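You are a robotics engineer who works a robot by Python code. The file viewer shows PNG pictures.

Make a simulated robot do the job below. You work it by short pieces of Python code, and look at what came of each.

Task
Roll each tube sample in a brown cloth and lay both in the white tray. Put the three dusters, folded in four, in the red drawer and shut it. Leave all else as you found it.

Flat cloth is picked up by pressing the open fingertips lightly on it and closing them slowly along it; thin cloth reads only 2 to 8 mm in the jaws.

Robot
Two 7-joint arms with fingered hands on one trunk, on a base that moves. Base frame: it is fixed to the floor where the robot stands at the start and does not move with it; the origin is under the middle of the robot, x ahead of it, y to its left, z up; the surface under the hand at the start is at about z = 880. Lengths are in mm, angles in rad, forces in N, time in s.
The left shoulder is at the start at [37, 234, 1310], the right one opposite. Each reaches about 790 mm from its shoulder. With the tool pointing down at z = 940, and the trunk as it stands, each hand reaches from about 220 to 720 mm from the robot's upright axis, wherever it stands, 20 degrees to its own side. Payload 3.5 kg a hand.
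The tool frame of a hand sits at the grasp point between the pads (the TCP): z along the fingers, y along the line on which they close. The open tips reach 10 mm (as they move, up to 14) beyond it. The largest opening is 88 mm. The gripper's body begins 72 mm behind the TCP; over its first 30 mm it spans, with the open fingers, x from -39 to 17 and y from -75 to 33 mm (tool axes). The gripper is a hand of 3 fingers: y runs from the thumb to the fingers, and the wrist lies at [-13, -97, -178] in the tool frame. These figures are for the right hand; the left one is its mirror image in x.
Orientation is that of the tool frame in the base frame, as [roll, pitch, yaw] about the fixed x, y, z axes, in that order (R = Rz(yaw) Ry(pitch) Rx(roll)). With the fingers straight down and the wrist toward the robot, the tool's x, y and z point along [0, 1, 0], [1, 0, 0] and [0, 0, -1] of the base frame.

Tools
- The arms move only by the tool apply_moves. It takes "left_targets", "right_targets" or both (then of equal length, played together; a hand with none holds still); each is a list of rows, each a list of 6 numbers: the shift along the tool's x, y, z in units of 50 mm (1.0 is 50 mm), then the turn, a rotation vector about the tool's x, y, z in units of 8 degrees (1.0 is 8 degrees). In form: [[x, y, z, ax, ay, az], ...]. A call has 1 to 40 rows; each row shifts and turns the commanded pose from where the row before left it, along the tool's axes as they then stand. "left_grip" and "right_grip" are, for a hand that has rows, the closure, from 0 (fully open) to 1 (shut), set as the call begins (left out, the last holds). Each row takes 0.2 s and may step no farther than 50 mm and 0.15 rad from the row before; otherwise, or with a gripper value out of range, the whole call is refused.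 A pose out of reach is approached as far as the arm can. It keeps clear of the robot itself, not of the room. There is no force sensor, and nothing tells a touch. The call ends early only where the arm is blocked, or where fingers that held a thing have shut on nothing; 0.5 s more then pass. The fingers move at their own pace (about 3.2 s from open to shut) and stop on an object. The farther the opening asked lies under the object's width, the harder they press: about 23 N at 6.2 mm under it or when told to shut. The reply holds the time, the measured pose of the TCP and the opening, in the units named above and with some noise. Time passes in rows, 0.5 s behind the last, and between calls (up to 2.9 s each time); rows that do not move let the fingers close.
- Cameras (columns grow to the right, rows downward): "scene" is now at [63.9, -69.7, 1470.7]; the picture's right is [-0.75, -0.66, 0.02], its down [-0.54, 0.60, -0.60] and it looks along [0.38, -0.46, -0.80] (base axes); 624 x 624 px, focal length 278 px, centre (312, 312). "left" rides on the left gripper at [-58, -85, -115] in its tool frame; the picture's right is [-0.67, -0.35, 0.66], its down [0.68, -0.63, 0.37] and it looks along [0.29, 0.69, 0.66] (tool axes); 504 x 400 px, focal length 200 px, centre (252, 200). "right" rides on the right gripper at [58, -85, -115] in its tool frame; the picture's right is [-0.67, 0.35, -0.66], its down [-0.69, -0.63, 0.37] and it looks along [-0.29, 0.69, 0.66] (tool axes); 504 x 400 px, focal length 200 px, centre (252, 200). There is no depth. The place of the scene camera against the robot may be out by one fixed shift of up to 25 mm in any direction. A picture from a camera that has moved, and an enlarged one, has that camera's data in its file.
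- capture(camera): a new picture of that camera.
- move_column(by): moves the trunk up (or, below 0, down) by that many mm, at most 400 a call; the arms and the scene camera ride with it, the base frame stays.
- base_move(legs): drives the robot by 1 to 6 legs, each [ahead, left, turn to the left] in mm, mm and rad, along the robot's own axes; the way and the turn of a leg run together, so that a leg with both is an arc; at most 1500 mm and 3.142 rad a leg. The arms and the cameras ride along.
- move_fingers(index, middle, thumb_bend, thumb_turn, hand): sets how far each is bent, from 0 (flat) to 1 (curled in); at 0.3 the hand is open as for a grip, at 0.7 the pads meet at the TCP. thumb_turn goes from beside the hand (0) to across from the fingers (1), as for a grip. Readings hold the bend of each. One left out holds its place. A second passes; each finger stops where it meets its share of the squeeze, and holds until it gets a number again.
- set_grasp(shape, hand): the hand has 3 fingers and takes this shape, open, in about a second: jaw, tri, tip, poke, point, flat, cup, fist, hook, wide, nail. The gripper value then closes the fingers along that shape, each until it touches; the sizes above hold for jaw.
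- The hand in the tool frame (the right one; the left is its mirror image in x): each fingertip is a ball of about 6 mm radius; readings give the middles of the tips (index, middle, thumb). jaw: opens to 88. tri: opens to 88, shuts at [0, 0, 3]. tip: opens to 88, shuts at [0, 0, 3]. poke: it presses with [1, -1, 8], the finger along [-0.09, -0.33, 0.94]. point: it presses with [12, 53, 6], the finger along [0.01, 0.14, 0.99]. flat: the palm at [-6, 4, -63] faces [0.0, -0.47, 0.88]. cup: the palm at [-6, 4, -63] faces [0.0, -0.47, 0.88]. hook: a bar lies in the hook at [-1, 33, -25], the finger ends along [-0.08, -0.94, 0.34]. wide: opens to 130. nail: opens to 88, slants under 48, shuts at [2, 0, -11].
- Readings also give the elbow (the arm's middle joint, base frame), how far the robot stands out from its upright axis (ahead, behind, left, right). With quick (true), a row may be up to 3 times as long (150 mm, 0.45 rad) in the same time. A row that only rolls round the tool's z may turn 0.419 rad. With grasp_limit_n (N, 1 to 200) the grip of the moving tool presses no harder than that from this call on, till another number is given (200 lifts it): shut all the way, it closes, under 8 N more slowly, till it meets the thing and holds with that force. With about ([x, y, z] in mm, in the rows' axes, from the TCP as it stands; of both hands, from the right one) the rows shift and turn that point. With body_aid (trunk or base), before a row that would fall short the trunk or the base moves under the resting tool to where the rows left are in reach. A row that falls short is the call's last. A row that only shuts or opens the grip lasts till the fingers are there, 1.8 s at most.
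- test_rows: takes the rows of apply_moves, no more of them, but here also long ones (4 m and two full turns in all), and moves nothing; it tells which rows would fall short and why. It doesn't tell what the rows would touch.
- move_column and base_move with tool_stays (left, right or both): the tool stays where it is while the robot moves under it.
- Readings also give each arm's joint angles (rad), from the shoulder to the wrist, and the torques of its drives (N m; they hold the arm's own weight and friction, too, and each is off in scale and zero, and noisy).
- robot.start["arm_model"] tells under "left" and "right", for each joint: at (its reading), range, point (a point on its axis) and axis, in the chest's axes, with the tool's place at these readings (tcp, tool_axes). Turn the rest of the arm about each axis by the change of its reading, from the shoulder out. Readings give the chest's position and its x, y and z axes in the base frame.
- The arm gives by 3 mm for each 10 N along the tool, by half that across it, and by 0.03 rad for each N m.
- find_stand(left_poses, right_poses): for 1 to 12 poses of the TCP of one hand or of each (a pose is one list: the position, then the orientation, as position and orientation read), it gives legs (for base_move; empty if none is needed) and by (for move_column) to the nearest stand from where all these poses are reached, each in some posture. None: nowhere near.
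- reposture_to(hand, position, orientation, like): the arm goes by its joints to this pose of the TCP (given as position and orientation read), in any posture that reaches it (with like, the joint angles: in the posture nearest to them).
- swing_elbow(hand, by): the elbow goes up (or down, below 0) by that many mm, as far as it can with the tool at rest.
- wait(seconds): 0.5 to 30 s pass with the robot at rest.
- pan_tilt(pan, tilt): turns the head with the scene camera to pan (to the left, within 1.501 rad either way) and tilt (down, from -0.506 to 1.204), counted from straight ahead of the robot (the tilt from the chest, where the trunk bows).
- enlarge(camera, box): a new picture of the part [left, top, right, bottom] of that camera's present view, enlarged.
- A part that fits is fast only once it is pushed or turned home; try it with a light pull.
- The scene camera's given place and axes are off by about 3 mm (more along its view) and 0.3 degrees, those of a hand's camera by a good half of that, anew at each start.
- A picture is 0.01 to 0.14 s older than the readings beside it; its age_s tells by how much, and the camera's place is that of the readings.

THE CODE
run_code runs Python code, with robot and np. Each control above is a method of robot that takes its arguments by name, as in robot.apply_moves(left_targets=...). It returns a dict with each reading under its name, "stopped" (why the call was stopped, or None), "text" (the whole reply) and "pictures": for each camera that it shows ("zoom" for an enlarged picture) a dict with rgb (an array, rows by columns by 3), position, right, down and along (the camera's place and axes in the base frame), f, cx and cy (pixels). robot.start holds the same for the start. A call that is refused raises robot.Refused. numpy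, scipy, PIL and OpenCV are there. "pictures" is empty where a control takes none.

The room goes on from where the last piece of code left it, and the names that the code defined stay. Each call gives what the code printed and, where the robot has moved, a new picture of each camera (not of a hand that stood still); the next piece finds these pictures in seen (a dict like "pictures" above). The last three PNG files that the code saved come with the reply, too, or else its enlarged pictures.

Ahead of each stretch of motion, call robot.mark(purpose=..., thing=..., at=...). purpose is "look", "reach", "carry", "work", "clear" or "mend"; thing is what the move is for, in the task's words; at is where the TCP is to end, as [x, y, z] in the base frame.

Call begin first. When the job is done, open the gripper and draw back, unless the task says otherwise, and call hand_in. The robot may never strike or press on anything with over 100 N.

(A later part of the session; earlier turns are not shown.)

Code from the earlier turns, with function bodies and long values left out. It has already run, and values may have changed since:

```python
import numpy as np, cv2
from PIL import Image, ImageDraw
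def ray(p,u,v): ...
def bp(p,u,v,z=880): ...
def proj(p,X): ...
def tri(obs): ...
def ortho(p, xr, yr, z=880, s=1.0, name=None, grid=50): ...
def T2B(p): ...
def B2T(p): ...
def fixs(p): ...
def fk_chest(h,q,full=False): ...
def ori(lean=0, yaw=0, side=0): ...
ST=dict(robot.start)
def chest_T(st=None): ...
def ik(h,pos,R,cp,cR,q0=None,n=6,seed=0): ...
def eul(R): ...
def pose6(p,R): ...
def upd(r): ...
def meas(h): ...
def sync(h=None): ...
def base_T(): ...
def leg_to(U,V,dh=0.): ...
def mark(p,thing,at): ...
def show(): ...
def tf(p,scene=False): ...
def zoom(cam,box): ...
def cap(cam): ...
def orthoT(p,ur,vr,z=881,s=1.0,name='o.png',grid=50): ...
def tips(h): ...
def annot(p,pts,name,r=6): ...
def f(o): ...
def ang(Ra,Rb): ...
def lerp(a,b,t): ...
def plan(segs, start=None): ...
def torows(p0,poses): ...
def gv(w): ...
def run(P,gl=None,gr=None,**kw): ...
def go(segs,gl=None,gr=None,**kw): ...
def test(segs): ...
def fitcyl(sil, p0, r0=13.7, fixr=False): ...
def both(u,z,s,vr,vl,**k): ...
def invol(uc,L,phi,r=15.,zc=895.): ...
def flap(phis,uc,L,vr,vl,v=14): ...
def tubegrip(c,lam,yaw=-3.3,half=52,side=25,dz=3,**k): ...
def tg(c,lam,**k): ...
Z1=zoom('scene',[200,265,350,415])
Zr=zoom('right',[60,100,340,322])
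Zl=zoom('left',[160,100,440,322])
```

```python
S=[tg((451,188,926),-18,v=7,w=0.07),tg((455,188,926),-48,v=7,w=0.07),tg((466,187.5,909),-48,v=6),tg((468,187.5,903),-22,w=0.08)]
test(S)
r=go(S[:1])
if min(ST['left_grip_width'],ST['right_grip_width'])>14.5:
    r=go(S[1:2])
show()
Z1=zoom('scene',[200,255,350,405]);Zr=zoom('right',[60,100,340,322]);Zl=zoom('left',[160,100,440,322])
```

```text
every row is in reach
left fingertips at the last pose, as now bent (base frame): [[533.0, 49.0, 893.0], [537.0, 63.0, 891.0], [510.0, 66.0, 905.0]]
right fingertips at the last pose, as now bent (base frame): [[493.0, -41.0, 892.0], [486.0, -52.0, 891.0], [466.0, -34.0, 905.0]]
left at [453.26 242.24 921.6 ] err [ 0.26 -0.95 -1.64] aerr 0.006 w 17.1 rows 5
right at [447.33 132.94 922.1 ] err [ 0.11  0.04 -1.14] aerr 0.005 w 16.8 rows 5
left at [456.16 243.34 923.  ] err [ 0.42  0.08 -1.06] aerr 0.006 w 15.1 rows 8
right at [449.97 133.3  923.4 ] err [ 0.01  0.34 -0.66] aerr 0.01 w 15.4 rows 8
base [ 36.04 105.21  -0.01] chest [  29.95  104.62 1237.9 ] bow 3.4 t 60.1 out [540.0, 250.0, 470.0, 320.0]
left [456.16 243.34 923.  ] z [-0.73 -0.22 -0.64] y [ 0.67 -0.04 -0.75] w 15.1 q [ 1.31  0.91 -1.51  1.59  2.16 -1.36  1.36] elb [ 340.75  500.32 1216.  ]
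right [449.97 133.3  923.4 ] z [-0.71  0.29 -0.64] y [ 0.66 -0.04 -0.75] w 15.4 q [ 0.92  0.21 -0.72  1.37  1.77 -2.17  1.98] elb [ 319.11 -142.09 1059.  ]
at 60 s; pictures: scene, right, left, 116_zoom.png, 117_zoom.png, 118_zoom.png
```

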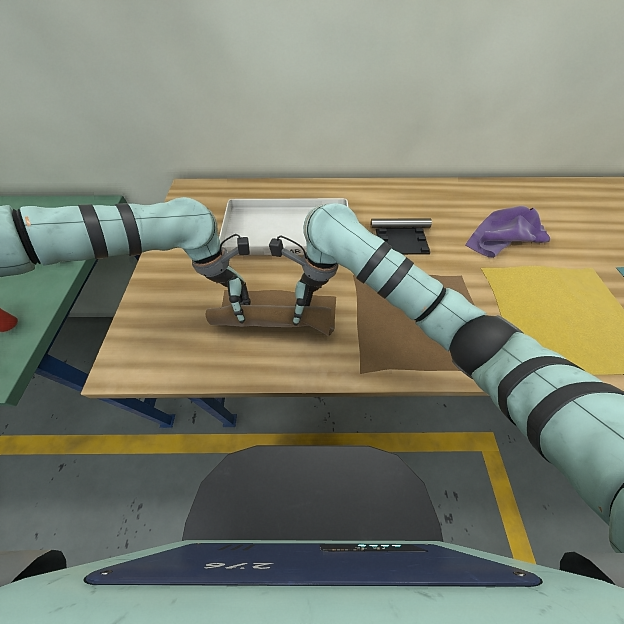

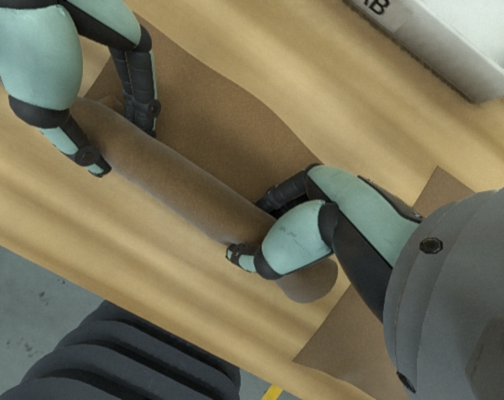

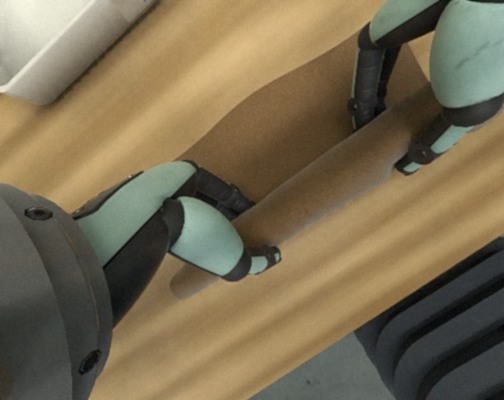

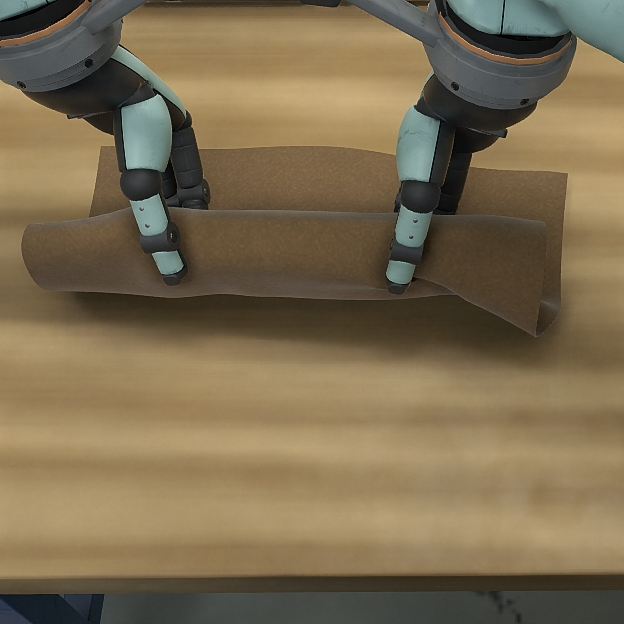

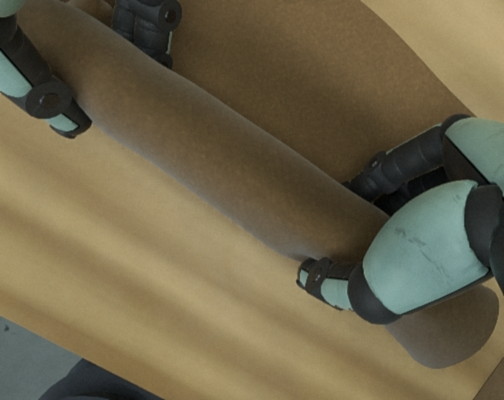

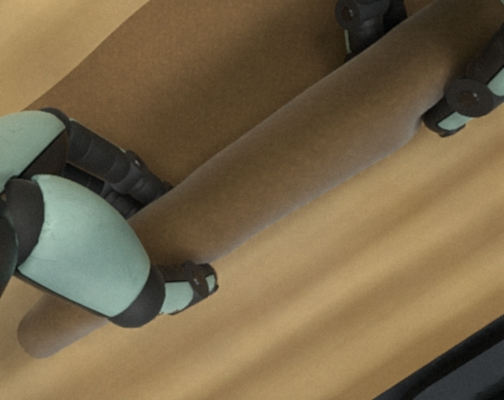

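```python
r=go([tg((467,187.5,909),-48,v=5),tg((471,187.3,903),-22,w=0.09)])
print(tips('left'),tips('right'))
Z1=zoom('scene',[200,255,350,405])
mark('clear','tube sample in brown cloth',(485,130,945))
r=go([tg((471,187.3,901.5),-16,n=2),tg((471,187.3,901),-12,n=3)],gl=gv(50),gr=gv(50))
r=go([tg((476,187,925),-12,v=12),tubegrip((480,187,950),-8,yaw=-3,half=85,side=15,v=25)])
Z2=zoom('scene',[200,255,350,405]);Zr=zoom('right',[60,100,340,322]);Zl=zoom('left',[160,100,440,322])
```

```text
left at [473.13 242.29 900.6 ] err [ 0.32 -0.21  0.29] aerr 0.002 w 12.5 rows 11
right at [466.79 132.09 900.2 ] err [-0.23 -0.12 -0.11] aerr 0.007 w 14.2 rows 11
[[483.26 232.81 894.06]
 [481.22 249.81 891.07]
 [457.75 242.79 904.7 ]] [[477.81 135.96 892.52]
 [474.21 123.83 893.22]
 [454.47 133.52 904.26]]
left at [472.98 242.13 899.1 ] err [-0.31 -0.35  0.93] aerr 0.004 w 49.0 rows 5
right at [466.58 132.65 898.8 ] err [-0.93  0.46  0.63] aerr 0.002 w 51.6 rows 5
STOPPED: stopped in row 3 (right hand): the held thing left the tool; the commanded pose is now the measured one
clock: 65.5
left_position: [531.8, 57.7, 915.6]
left_orientation: [-2.923, 0.258, 1.215]
left_grip_width: 49.3
left_shape: jaw
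left_bend: [0.48, 0.47, 0.49, 1.0]
left_fingertips: [[-5.1, 31.1, 2.5], [9.3, 31.1, 2.8], [0.7, -32.5, 1.9]]
left_joint angles: [1.173, 1.072, -1.473, 2.007, 1.143, -1.04, 1.789]
left_joint torques: [10.8, 4.39, 4.75, 0.8, -0.16, 0.09, -0.12]
left_elbow: [477.0, 402.0, 1207.0]
right_position: [486.7, -43.6, 916.4]
right_orientation: [-2.921, -0.256, 1.101]
right_grip_width: 47.3
right_shape: jaw
right_bend: [0.48, 0.48, 0.5, 1.0]
right_fingertips: [[5.1, 29.8, 2.8], [-
left at [476.79 242.51 915.6 ] err [0. 0. 0.] aerr 0.0 w 49.3 rows 5
right at [470.54 131.8  916.4 ] err [0. 0. 0.] aerr 0.0 w 47.3 rows 5
at 65 s; pictures: scene, right, left, 124_zoom.png, 125_zoom.png, 126_zoom.png
```

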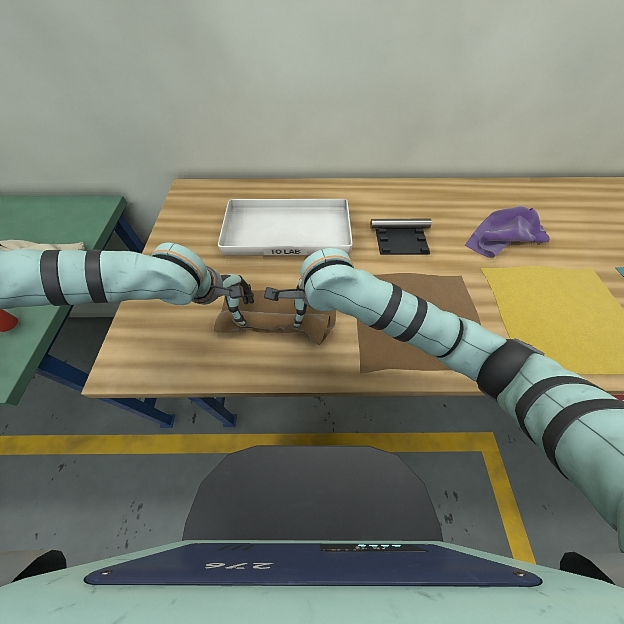

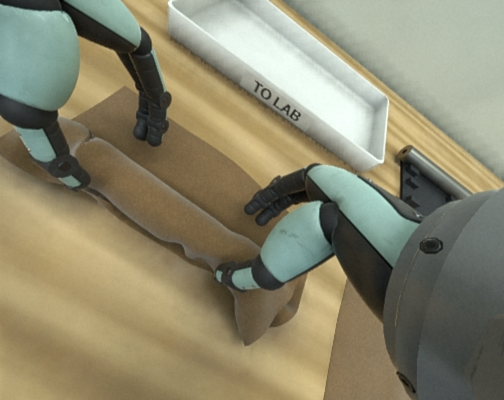

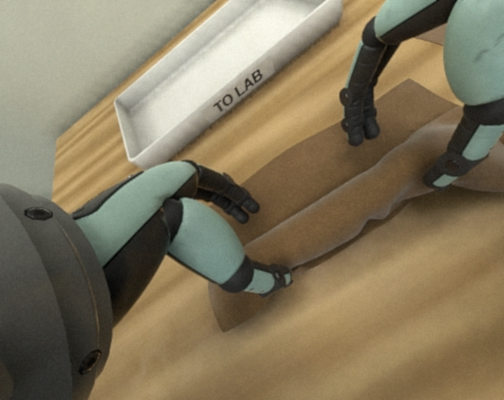

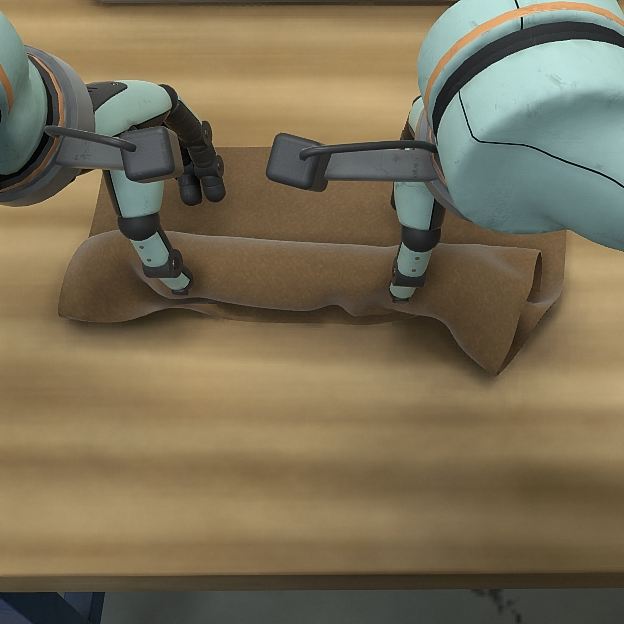

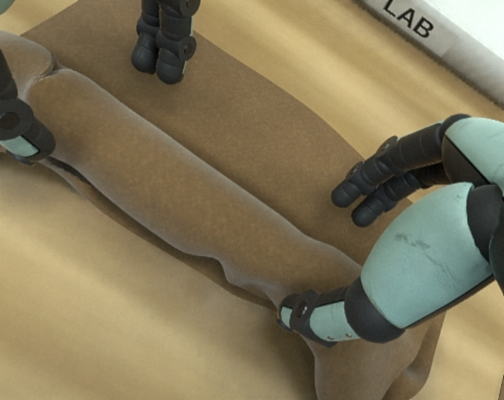

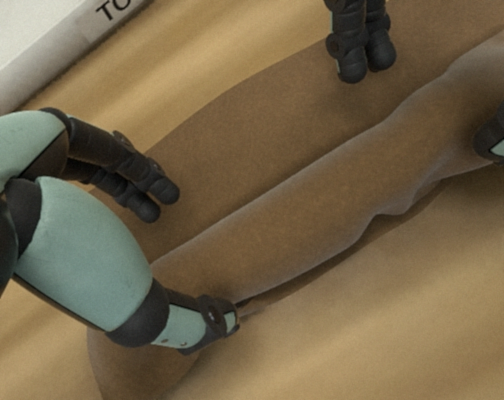

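```python
mark('reach','tube sample in brown cloth',(395,188,860))
r=go([dict(R=((480,115,950),ori(-5,0,10)),L=((478,250,950),ori(-5,-3,-12)),v=20),dict(R=((500,-70,965),ori(0,40,0)),L=((400,192,935),ori(20,-3,0)))])
r=upd(robot.set_grasp(shape='flat',hand='left'))
show();print(ST['left_fingertips'],ST['left_bend'],tips('left'))
Z2=zoom('scene',[190,245,370,425]);Zr=cap('right')
```

```text
left at [399.62 190.78 935.2 ] err [-0.38 -1.22  0.2 ] aerr 0.004 w 48.7 rows 8
right at [499.07 -70.64 964.7 ] err [-0.93 -0.64 -0.3 ] aerr 0.005 w 48.4 rows 8
base [ 36.04 105.21  -0.01] chest [  27.33  103.09 1238.8 ] bow 3.2 t 69.1 out [520.0, 250.0, 460.0, 530.0]
left [399.86 190.98 935.2 ] z [ 0.34 -0.02 -0.94] y [ 0.94 -0.05  0.34] w 80.6 q [ 0.94  0.76 -1.54  2.38  0.63 -2.15  2.49] elb [ 305.67  491.29 1105.  ]
right [499.24 -70.25 964.6 ] z [-0.  0. -1.] y [0.77 0.64 0.  ] w 48.4 q [ 0.68  0.98 -0.7   1.99  1.36 -1.28  0.62] elb [ 240.77 -355.74 1115.  ]
[[-9.4, 77.8, -17.5], [9.1, 84.2, -10.9], [-39.0, 44.4, -38.4]] [0.03, 0.05, 0.33, 0.17] [[466.57 178.23 978.04]
 [475.76 196.27 973.96]
 [426.6  150.66 986.45]]
at 69 s; pictures: scene, right, left, 130_zoom.png
```

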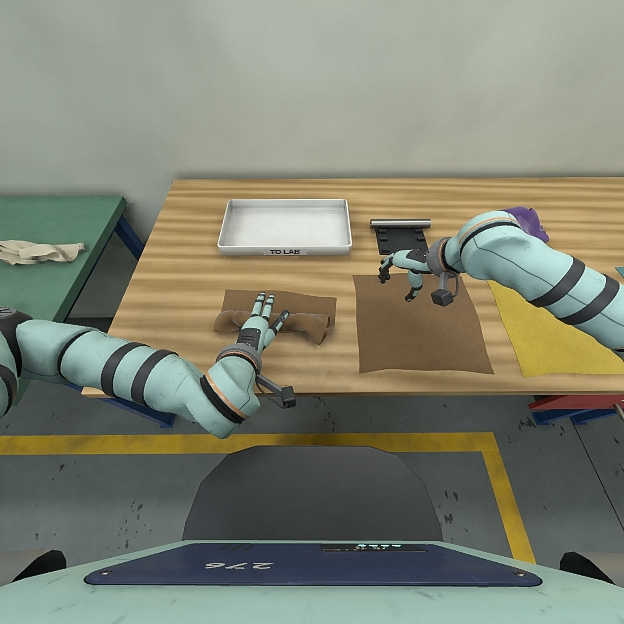

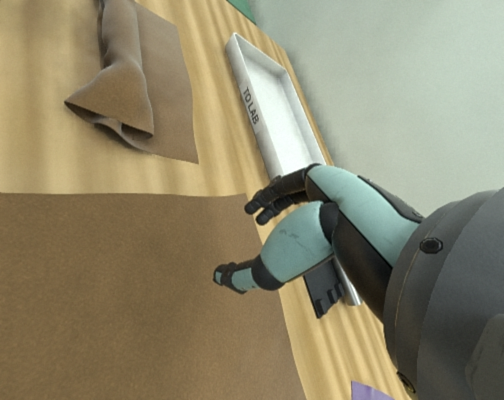

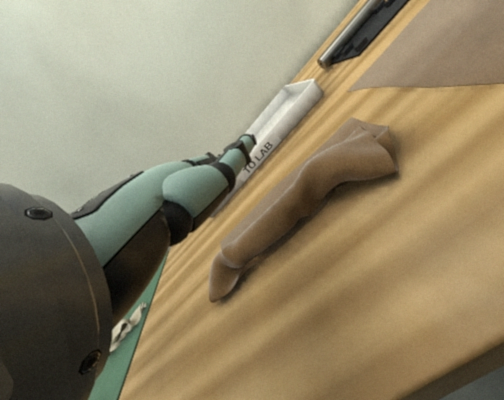

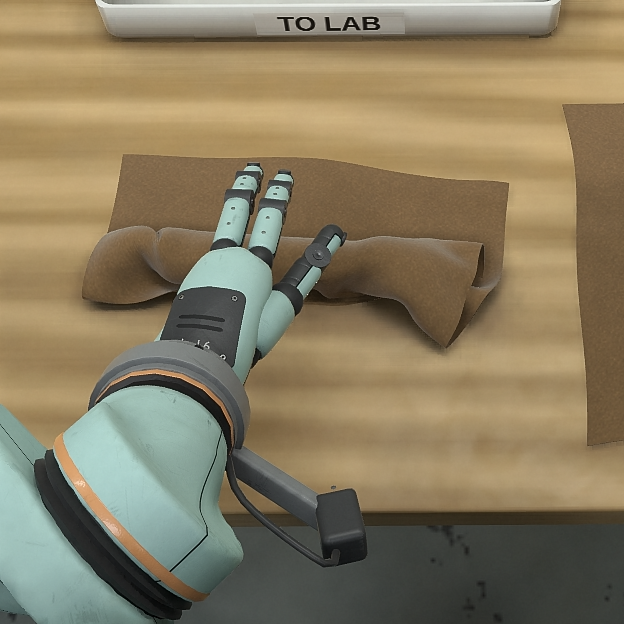

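```python
import os,glob
fs=sorted(glob.glob('*.png'));print(fs[80:135])
print(Image.open([f for f in fs if f.startswith('090')][0]).info)
Zl=zoom('left',[130,100,290,260]);Zs=zoom('scene',[228,280,308,360])
```

```text
[]
Traceback (most recent call last):
  File "code43", line 4, in <module>
    print(Image.open([f for f in fs if f.startswith('090')][0]).info)
                     ~~~~~~~~~~~~~~~~~~~~~~~~~~~~~~~~~~~~~~^^^
IndexError: list index out of range
at 69 s; pictures: none, as the robot has not moved
```

```python
Zl=zoom('left',[130,100,290,260]);Zs=zoom('scene',[228,280,308,360])
annot(Zl,tips('left'),'a1.png');annot(Zs,tips('left'),'a2.png')
Zr=zoom('right',[40,10,240,180]);Image.fromarray(Zr['rgb']).save('a3.png')
```

```text
at 69 s; pictures: a1.png, a2.png, a3.png
```

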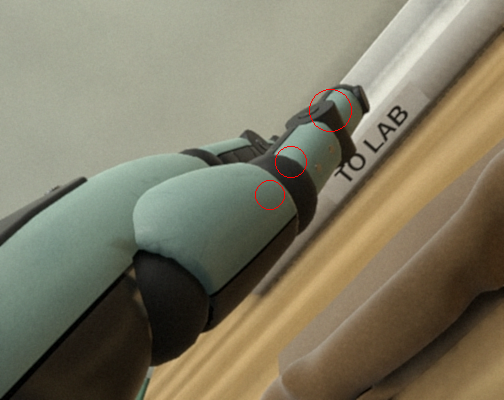

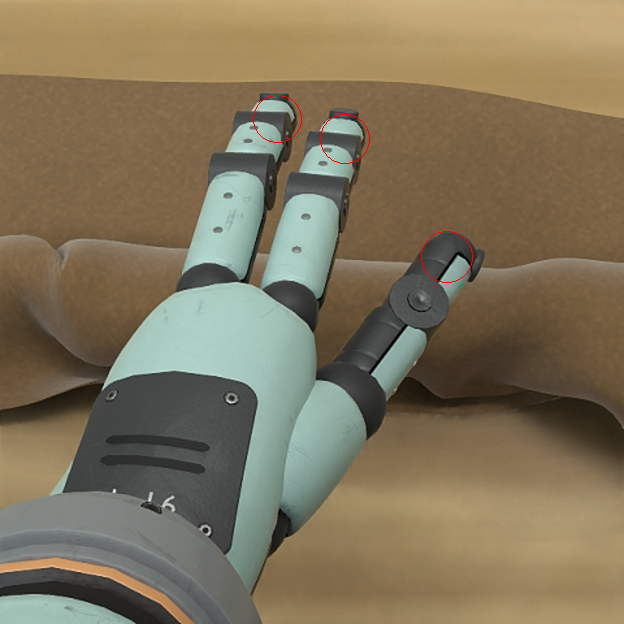

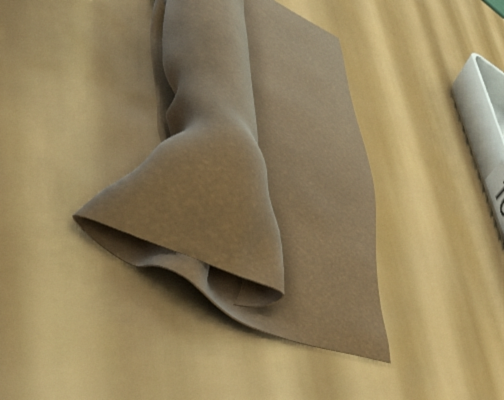

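```python
p,R=meas('left')
def tl_(X): return R.T@(X-p)
X,res=tri([(Zs,290,308),(Zl,203,172)]);print('knuckle',tl_(X),res)
X,res=tri([(Zs,420,300),(Zl,306,113)]);print('thumb IP outer',tl_(X),res)
X,res=tri([(Zs,348,398),(Zl,268,205)]);print('thumb MCP',tl_(X),res)
X,res=tri([(Zs,265,520),(Zl,165,305)]);print('thumb base',tl_(X),res)
# middle finger joints assumed in plane x=const
for n,q,xx in [('mid knuckle',(210,288),12),('mid PIP',(243,180),11),('mid DIP',(262,133),10),('idx kn',(290,308),-10),('idx PIP',(318,197),-10),('idx DIP',(335,152),-10)]:
    o=tl_(Zs['position']);d=R.T@ray(Zs,*q);print(n,o+d*(xx-o[0])/d[0])
print('roll',[bp(Z2,*q,z) for q,z in [((158,231),905),((200,230),905),((350,237),905),((320,303),885)]])
print('far edge',[bp(Z2,*q,881) for q in [(123,155),(300,158),(509,183)]])
print('front sil from right cam',[bp(Zr,*q,899) for q in [(246,10),(255,120)]],[bp(Zr,*q,881) for q in [(338,38),(375,190),(390,362)]])
print(tri([(Z2,509,183),(Zr,390,362)]),tri([(Z2,484,243),(Zr,284,294)]))
```

```text
knuckle [ -9.36  26.12 -65.2 ] [0.92 0.92]
thumb IP outer [-35.8   31.51 -51.02] [0.68 0.68]
thumb MCP [-20.2    7.18 -56.9 ] [1.17 1.17]
thumb base [ -8.34 -22.66 -78.12] [1.12 1.12]
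mid knuckle [ 12.    31.68 -54.96]
mid PIP [ 11.    62.   -35.29]
mid DIP [ 10.    77.01 -23.3 ]
idx kn [-10.    24.36 -72.94]
idx PIP [-10.    54.82 -50.35]
idx DIP [-10.    70.26 -33.02]
roll [array([482.31, 267.88, 905.  ]), array([482.84, 241.58, 905.  ]), array([476.88, 147.14, 905.  ]), array([441.03, 165.93, 885.  ])]
far edge [array([560.35, 308.54, 881.  ]), array([556.77, 185.83, 881.  ]), array([534.46,  42.62, 881.  ])]
front sil from right cam [array([490.29, 249.47, 899.  ]), array([482.11, 164.54, 899.  ])] [array([563.69, 310.03, 881.  ]), array([558.82, 170.45, 881.  ]), array([536.46,  42.45, 881.  ])]
(array([535.87,  42.51, 880.43]), array([0.82, 0.82])) (array([478.7 ,  62.9 , 895.79]), array([1.03, 1.03]))
at 69 s; pictures: none, as the robot has not moved
```

```python
r=upd(robot.move_fingers(hand='left',index=0.0,middle=0.0,thumb_bend=0.1,thumb_turn=0.0))
print(ST['left_fingertips'],ST['left_bend'])
test([dict(L=((405,188,880),ori(28,-4))),dict(L=((405,188,862),ori(28,-4))),dict(L=((560,180,850),ori(28,-4))),dict(L=((560,180,900),ori(28,-4)))])
Zl=zoom('left',[130,100,290,260]);Zs=zoom('scene',[228,280,308,360])
annot(Zl,tips('left'),'a1.png');annot(Zs,tips('left'),'a2.png')
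```

```text
[[-7.9, 80.4, -21.3], [9.6, 89.0, -16.5], [-81.8, 5.0, -53.5]] [0.0, 0.0, 0.33, 0.06]
every row is in reach
left fingertips at the last pose, as now bent (base frame): [[639.0, -65.0, 957.0], [656.0, -53.0, 956.0], [535.0, -97.0, 950.0]]
at 70 s; pictures: scene, left, a1.png, a2.png
```

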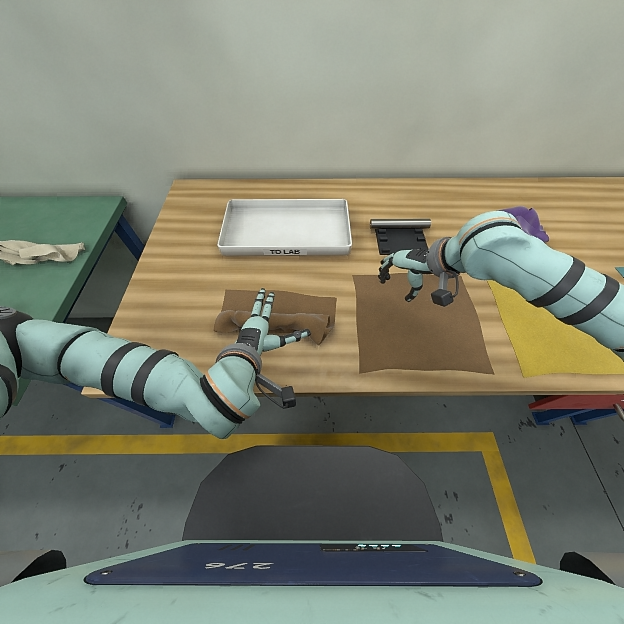

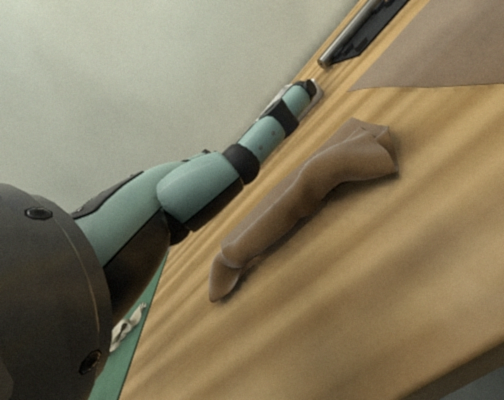

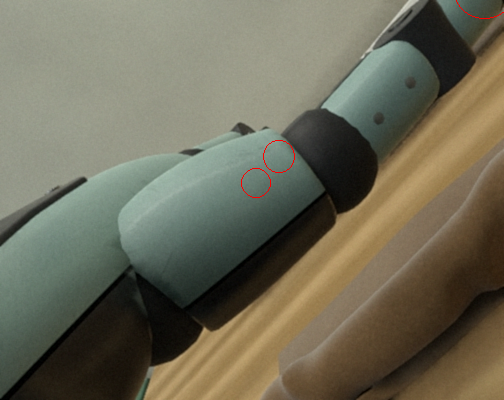

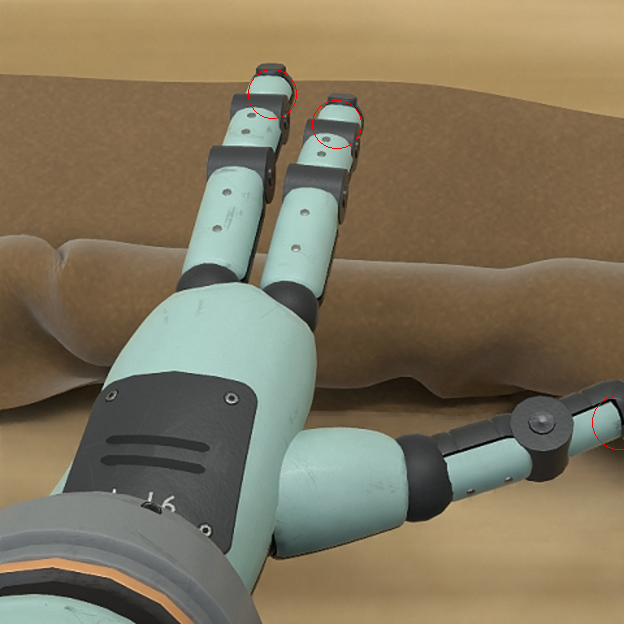

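```python
mark('work','tube sample in brown cloth',(530,179,848))
RF=ori(26,-4)
r=go([dict(L=((401,188,875),RF),v=25)])
t0=np.array(ST['left_joint torques'])
r=go([dict(L=((401,188,859.5),RF),v=6)])
print(np.array(ST['left_joint torques'])-t0,tips('left'),ST['left_bend']);show()
Zr=zoom('right',[20,0,250,180]);Z2=zoom('scene',[190,245,370,425])
```

```text
left at [400.62 186.46 874.7 ] err [-0.38 -1.54 -0.3 ] aerr 0.003 w 134.3 rows 3
left at [400.92 186.78 860.1 ] err [-0.08 -1.22  0.6 ] aerr 0.003 w 135.7 rows 3
[-1.35 -0.97  0.05 -0.26  0.16  0.    0.01] [[462.71 173.03 915.26]
 [474.07 191.07 914.1 ]
 [330.99  99.25 909.76]] [0.0, 0.0, 0.14, 0.0]
base [ 36.04 105.21  -0.01] chest [  27.23  103.05 1238.4 ] bow 3.2 t 72.5 out [520.0, 250.0, 440.0, 530.0]
left [400.92 186.78 860.1 ] z [ 0.44 -0.03 -0.9 ] y [ 0.9  -0.06  0.44] w 135.7 q [ 0.89  0.67 -1.76  2.14  0.28 -2.02  2.58] elb [ 297.18  474.17 1077.1 ]
right [499.06 -70.32 964.7 ] z [-0.  0. -1.] y [0.77 0.64 0.  ] w 48.4 q [ 0.69  0.98 -0.7   1.99  1.36 -1.28  0.62] elb [ 240.77 -355.74 1115.  ]
at 72 s; pictures: scene, left, 143_zoom.png, 144_zoom.png
```

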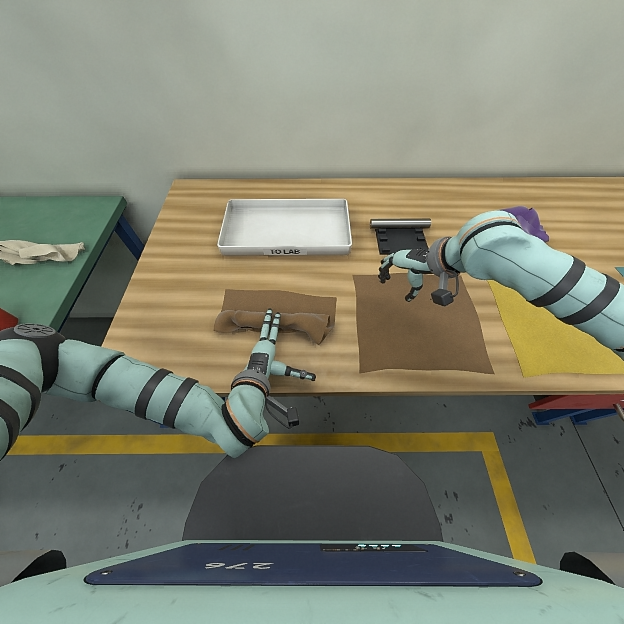

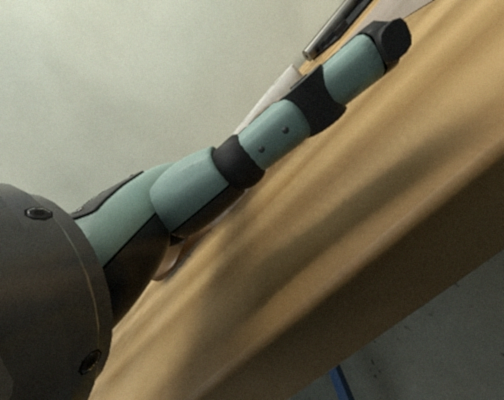

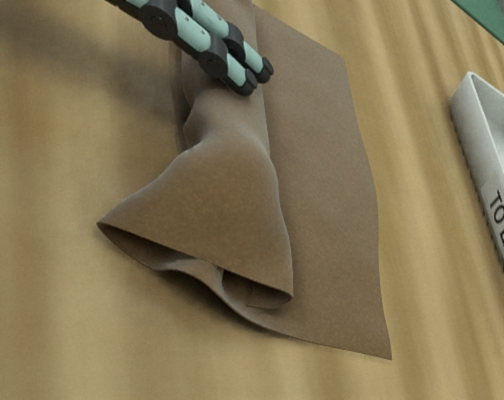

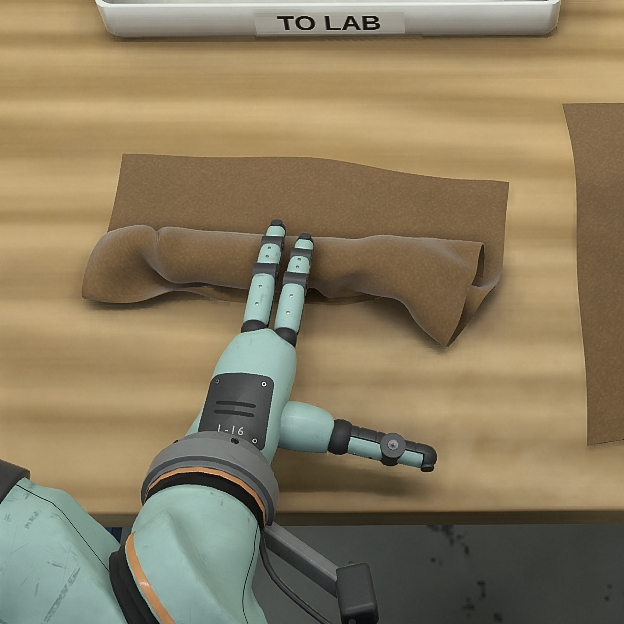

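```python
r=go([dict(L=((402,188,857),RF),v=6),dict(L=((471,183,849.5),RF),v=10)])
print(np.array(ST['left_joint torques'])-t0,tips('left'),ST['left_bend'])
Zr=zoom('right',[20,0,250,180]);Z2=zoom('scene',[190,245,370,425])
```

```text
left at [470.66 181.68 849.4 ] err [-0.34 -1.32 -0.1 ] aerr 0.003 w 135.4 rows 8
[ 1.69 -0.12  1.25 -0.91 -0.05 -0.06 -0.07] [[533.41 167.86 903.22]
 [544.03 185.95 903.1 ]
 [401.93  94.76 899.88]] [0.0, 0.0, 0.15, 0.0]
at 74 s; pictures: scene, left, 147_zoom.png, 148_zoom.png
```

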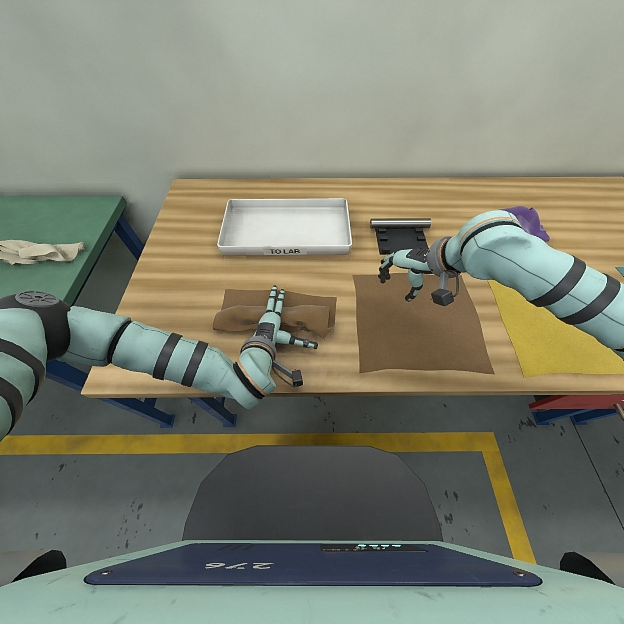

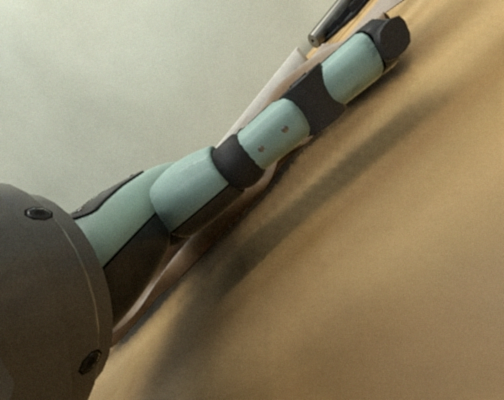

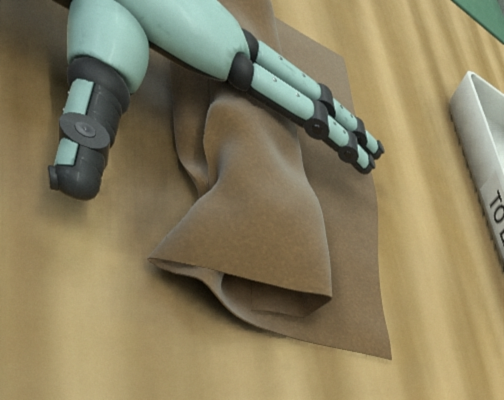

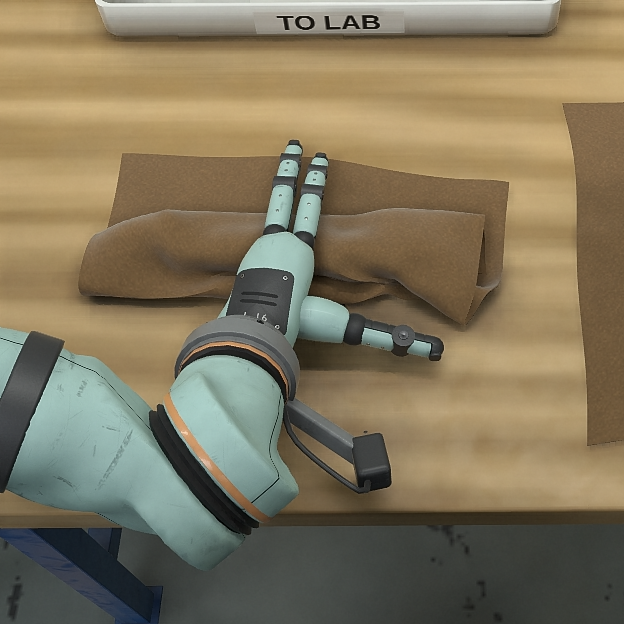

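```python
t1=np.array(ST['left_joint torques'])
r=go([dict(L=((473,183,845),RF),v=3)])
print(np.array(ST['left_joint torques'])-t1,tips('left'),ST['left_bend'])
r=go([dict(L=((523,179.5,844.5),RF),v=9)])
print(np.array(ST['left_joint torques'])-t1,tips('left'),ST['left_bend'])
Zr=zoom('right',[20,0,250,180]);Z2=zoom('scene',[190,245,370,425])
```

```text
left at [472.51 182.17 846.6 ] err [-0.49 -0.83  1.6 ] aerr 0.003 w 136.0 rows 2
[-1.71  0.3  -1.64 -0.62  0.71  0.35  0.02] [[535.04 168.36 900.68]
 [545.66 186.45 900.6 ]
 [402.71  97.03 896.57]] [0.0, 0.0, 0.13, 0.0]
left at [522.89 178.49 846.8 ] err [-0.11 -1.01  2.3 ] aerr 0.007 w 135.7 rows 6
[-1.51  0.57 -1.98 -0.35  0.82  0.5  -0.08] [[585.64 164.33 899.42]
 [596.52 182.8  900.13]
 [452.98  92.1  898.65]] [0.01, 0.0, 0.11, 0.0]
at 77 s; pictures: scene, left, 152_zoom.png, 153_zoom.png
```

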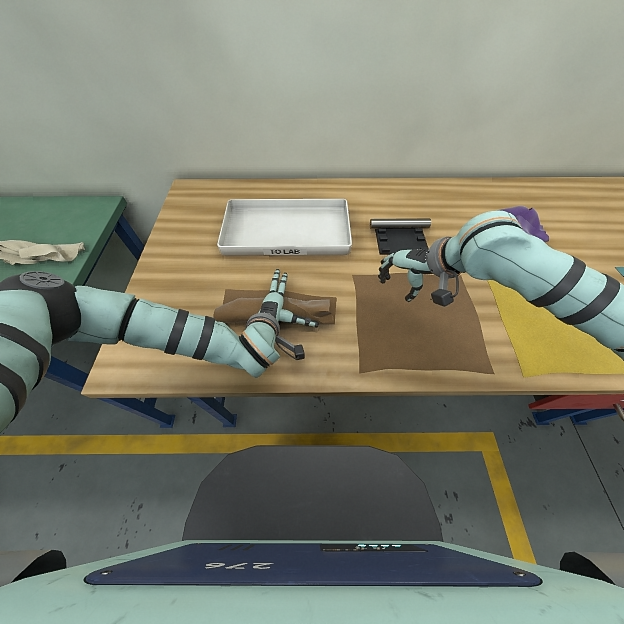

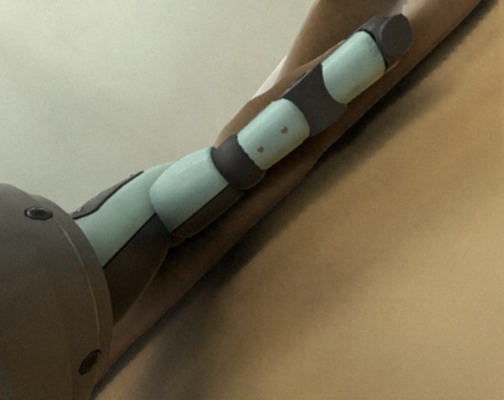

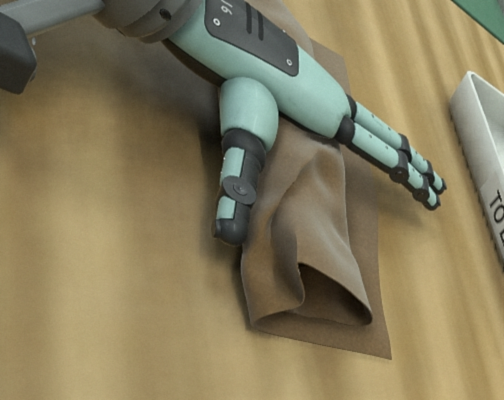

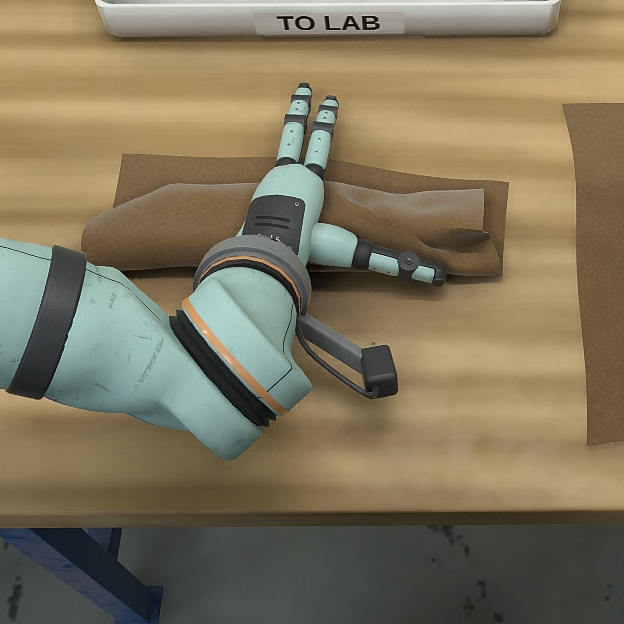

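```python
r=go([dict(L=((520,180,866),RF),v=12),dict(L=((443,185,880),RF),v=35)])
Zr=zoom('right',[20,0,250,180]);Z2=zoom('scene',[190,245,370,425])
orthoT(Z2,(420,680),(10,350),903,2.5,'o.png',20);Image.fromarray(Zr['rgb']).save('a1.png')
```

```text
left at [442.43 184.77 880.5 ] err [-0.57 -0.23  0.5 ] aerr 0.003 w 135.7 rows 5
at 79 s; pictures: scene, left, o.png, a1.png
```

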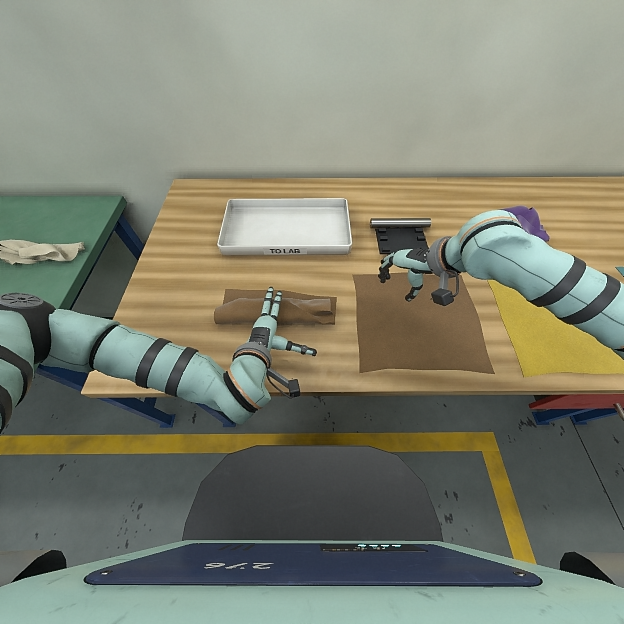

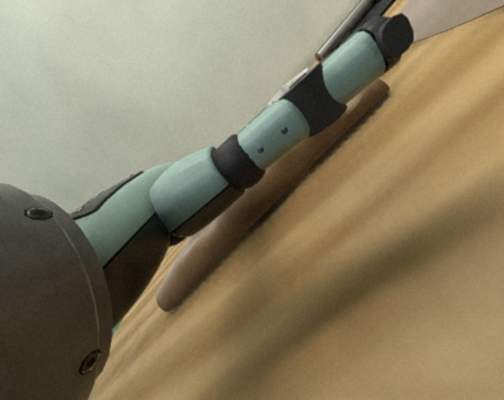

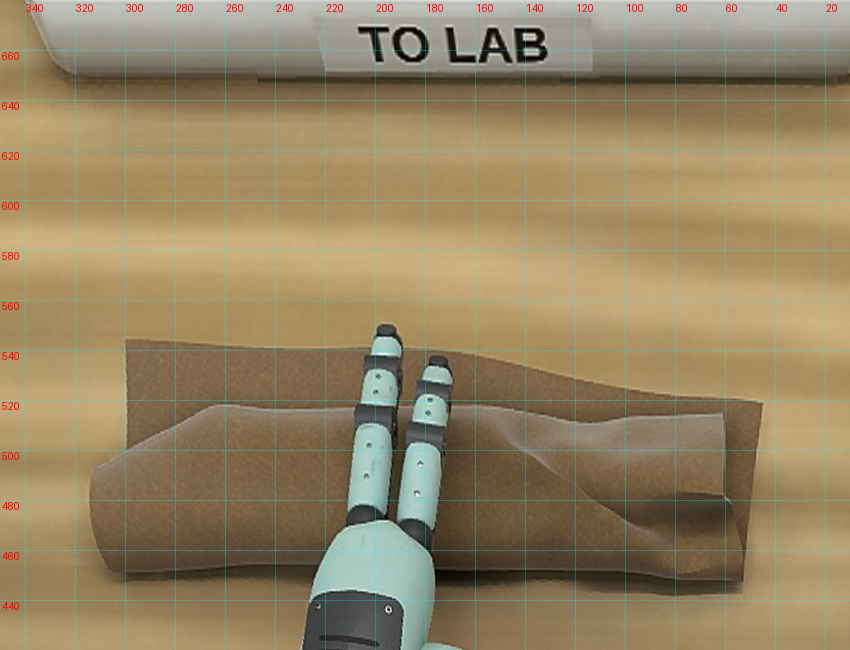

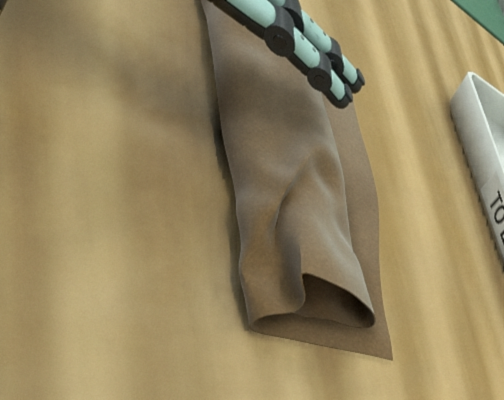

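```python
mark('work','tube sample in brown cloth',(577,184,845))
RF=ori(26,-1.5)
r=go([dict(L=((437,187,862),RF),v=12),dict(L=((437,187,855.5),RF),v=5)])
print(tips('left'))
r=go([dict(L=((507,185,847),RF),v=10)])
print(tips('left'))
Zr=zoom('right',[20,0,250,180]);Z2=zoom('scene',[190,235,370,415])
```

```text
left at [436.92 186.32 857.1 ] err [-0.08 -0.68  1.6 ] aerr 0.006 w 136.3 rows 4
[[500.65 173.7  913.06]
 [509.97 193.02 912.1 ]
 [369.35  96.79 907.43]]
left at [506.23 184.05 848.7 ] err [-0.77 -0.95  1.7 ] aerr 0.006 w 136.0 rows 8
[[569.52 171.76 903.09]
 [579.85 191.56 901.43]
 [438.75  94.4  898.94]]
at 82 s; pictures: scene, left, 161_zoom.png, 162_zoom.png
```

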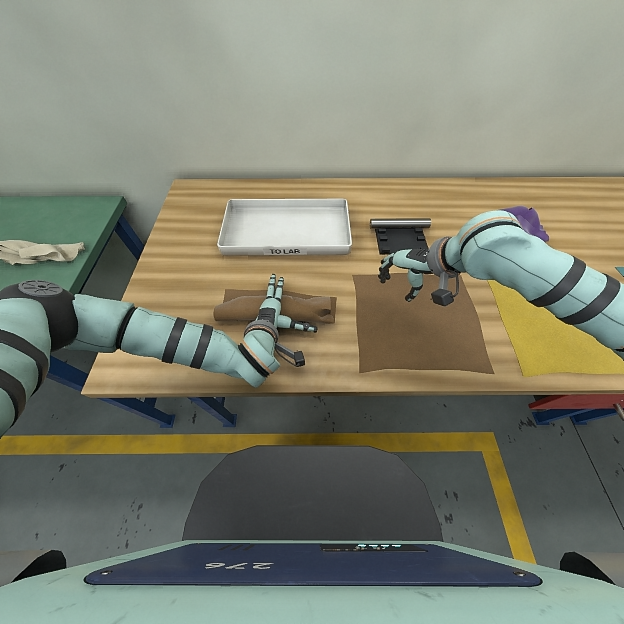

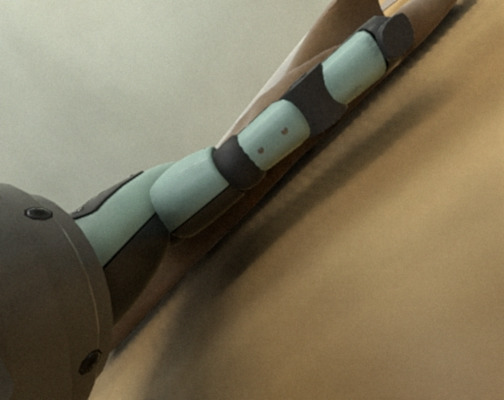

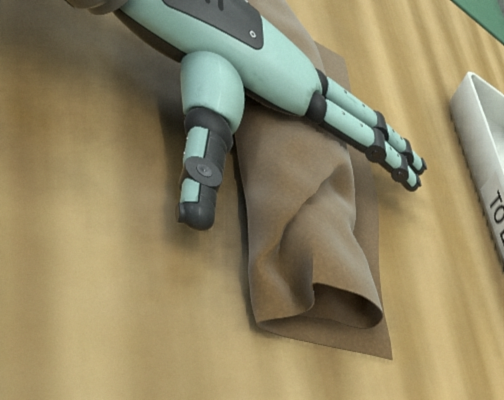

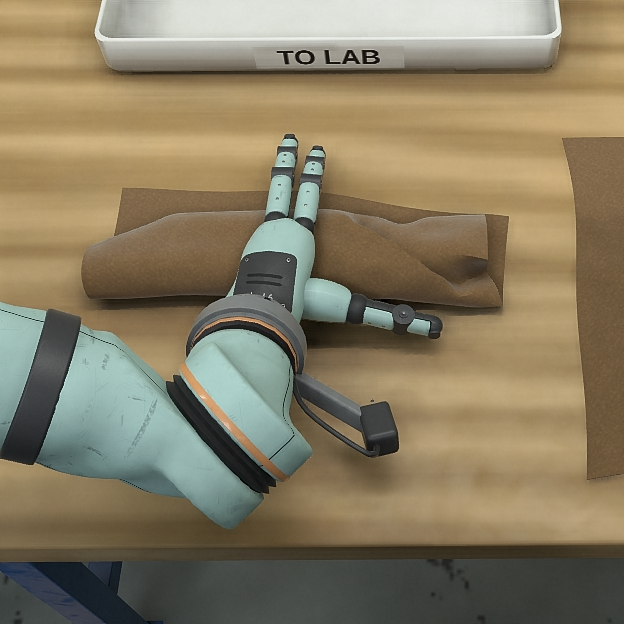

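```python
t1=np.array(ST['left_joint torques'])
r=go([dict(L=((509,185,843),RF),v=3),dict(L=((561,183.5,842.5),RF),v=9)])
print(np.array(ST['left_joint torques'])-t1,tips('left'))
Zr=zoom('right',[20,0,250,180]);Z2=zoom('scene',[190,235,370,415])
```

```text
left at [559.44 181.65 846.6 ] err [-1.56 -1.85  4.1 ] aerr 0.011 w 136.0 rows 8
[-0.17  1.78 -0.51 -2.45  0.23  0.03  0.  ] [[622.95 169.37 900.72]
 [633.36 189.12 898.91]
 [491.86  92.52 897.62]]
at 84 s; pictures: scene, left, 165_zoom.png, 166_zoom.png
```

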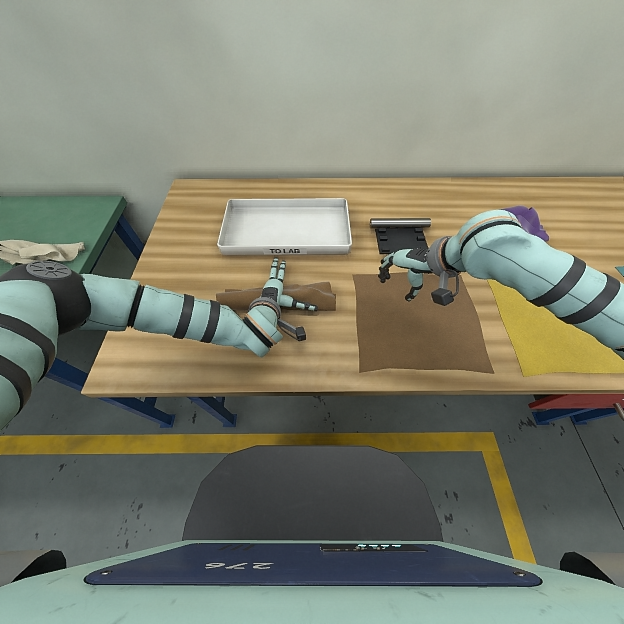

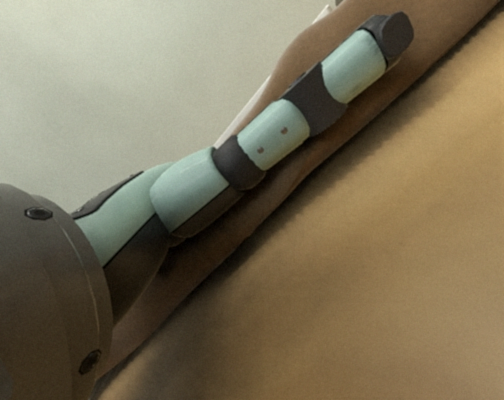

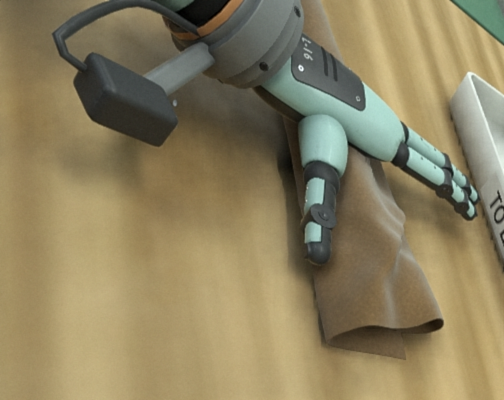

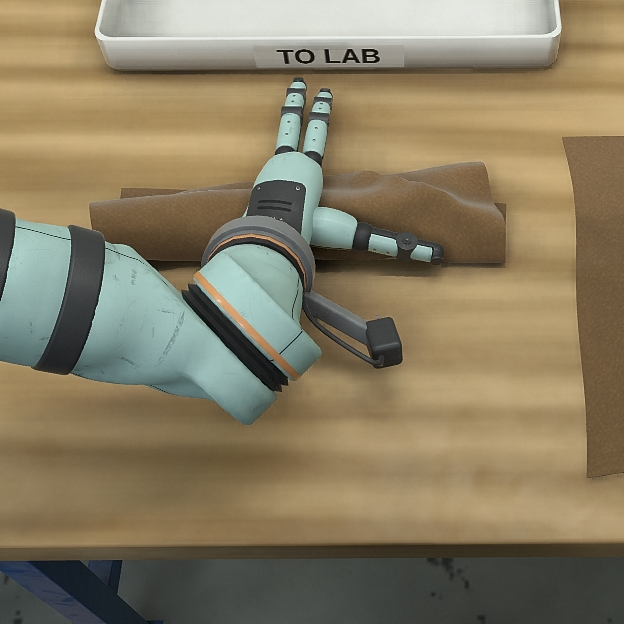

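```python
mark('reach','tube sample in brown cloth',(530,190,950))
r=go([dict(L=((556,184,868),RF),v=12),dict(L=((490,215,955),ori(12,-10)),v=35)])
r=upd(robot.set_grasp(shape='jaw',hand='left'))
Zr=zoom('right',[40,0,250,170]);Z2=zoom('scene',[200,240,350,390]);Zl=zoom('left',[200,60,480,282])
orthoT(Z2,(420,680),(10,350),900,2.5,'o.png',20);Image.fromarray(Zr['rgb']).save('a1.png');Image.fromarray(Zl['rgb']).save('a2.png')
```

```text
left at [489.51 214.6  955.1 ] err [-0.49 -0.4   0.1 ] aerr 0.002 w 136.0 rows 7
at 87 s; pictures: scene, left, o.png, a1.png, a2.png
```

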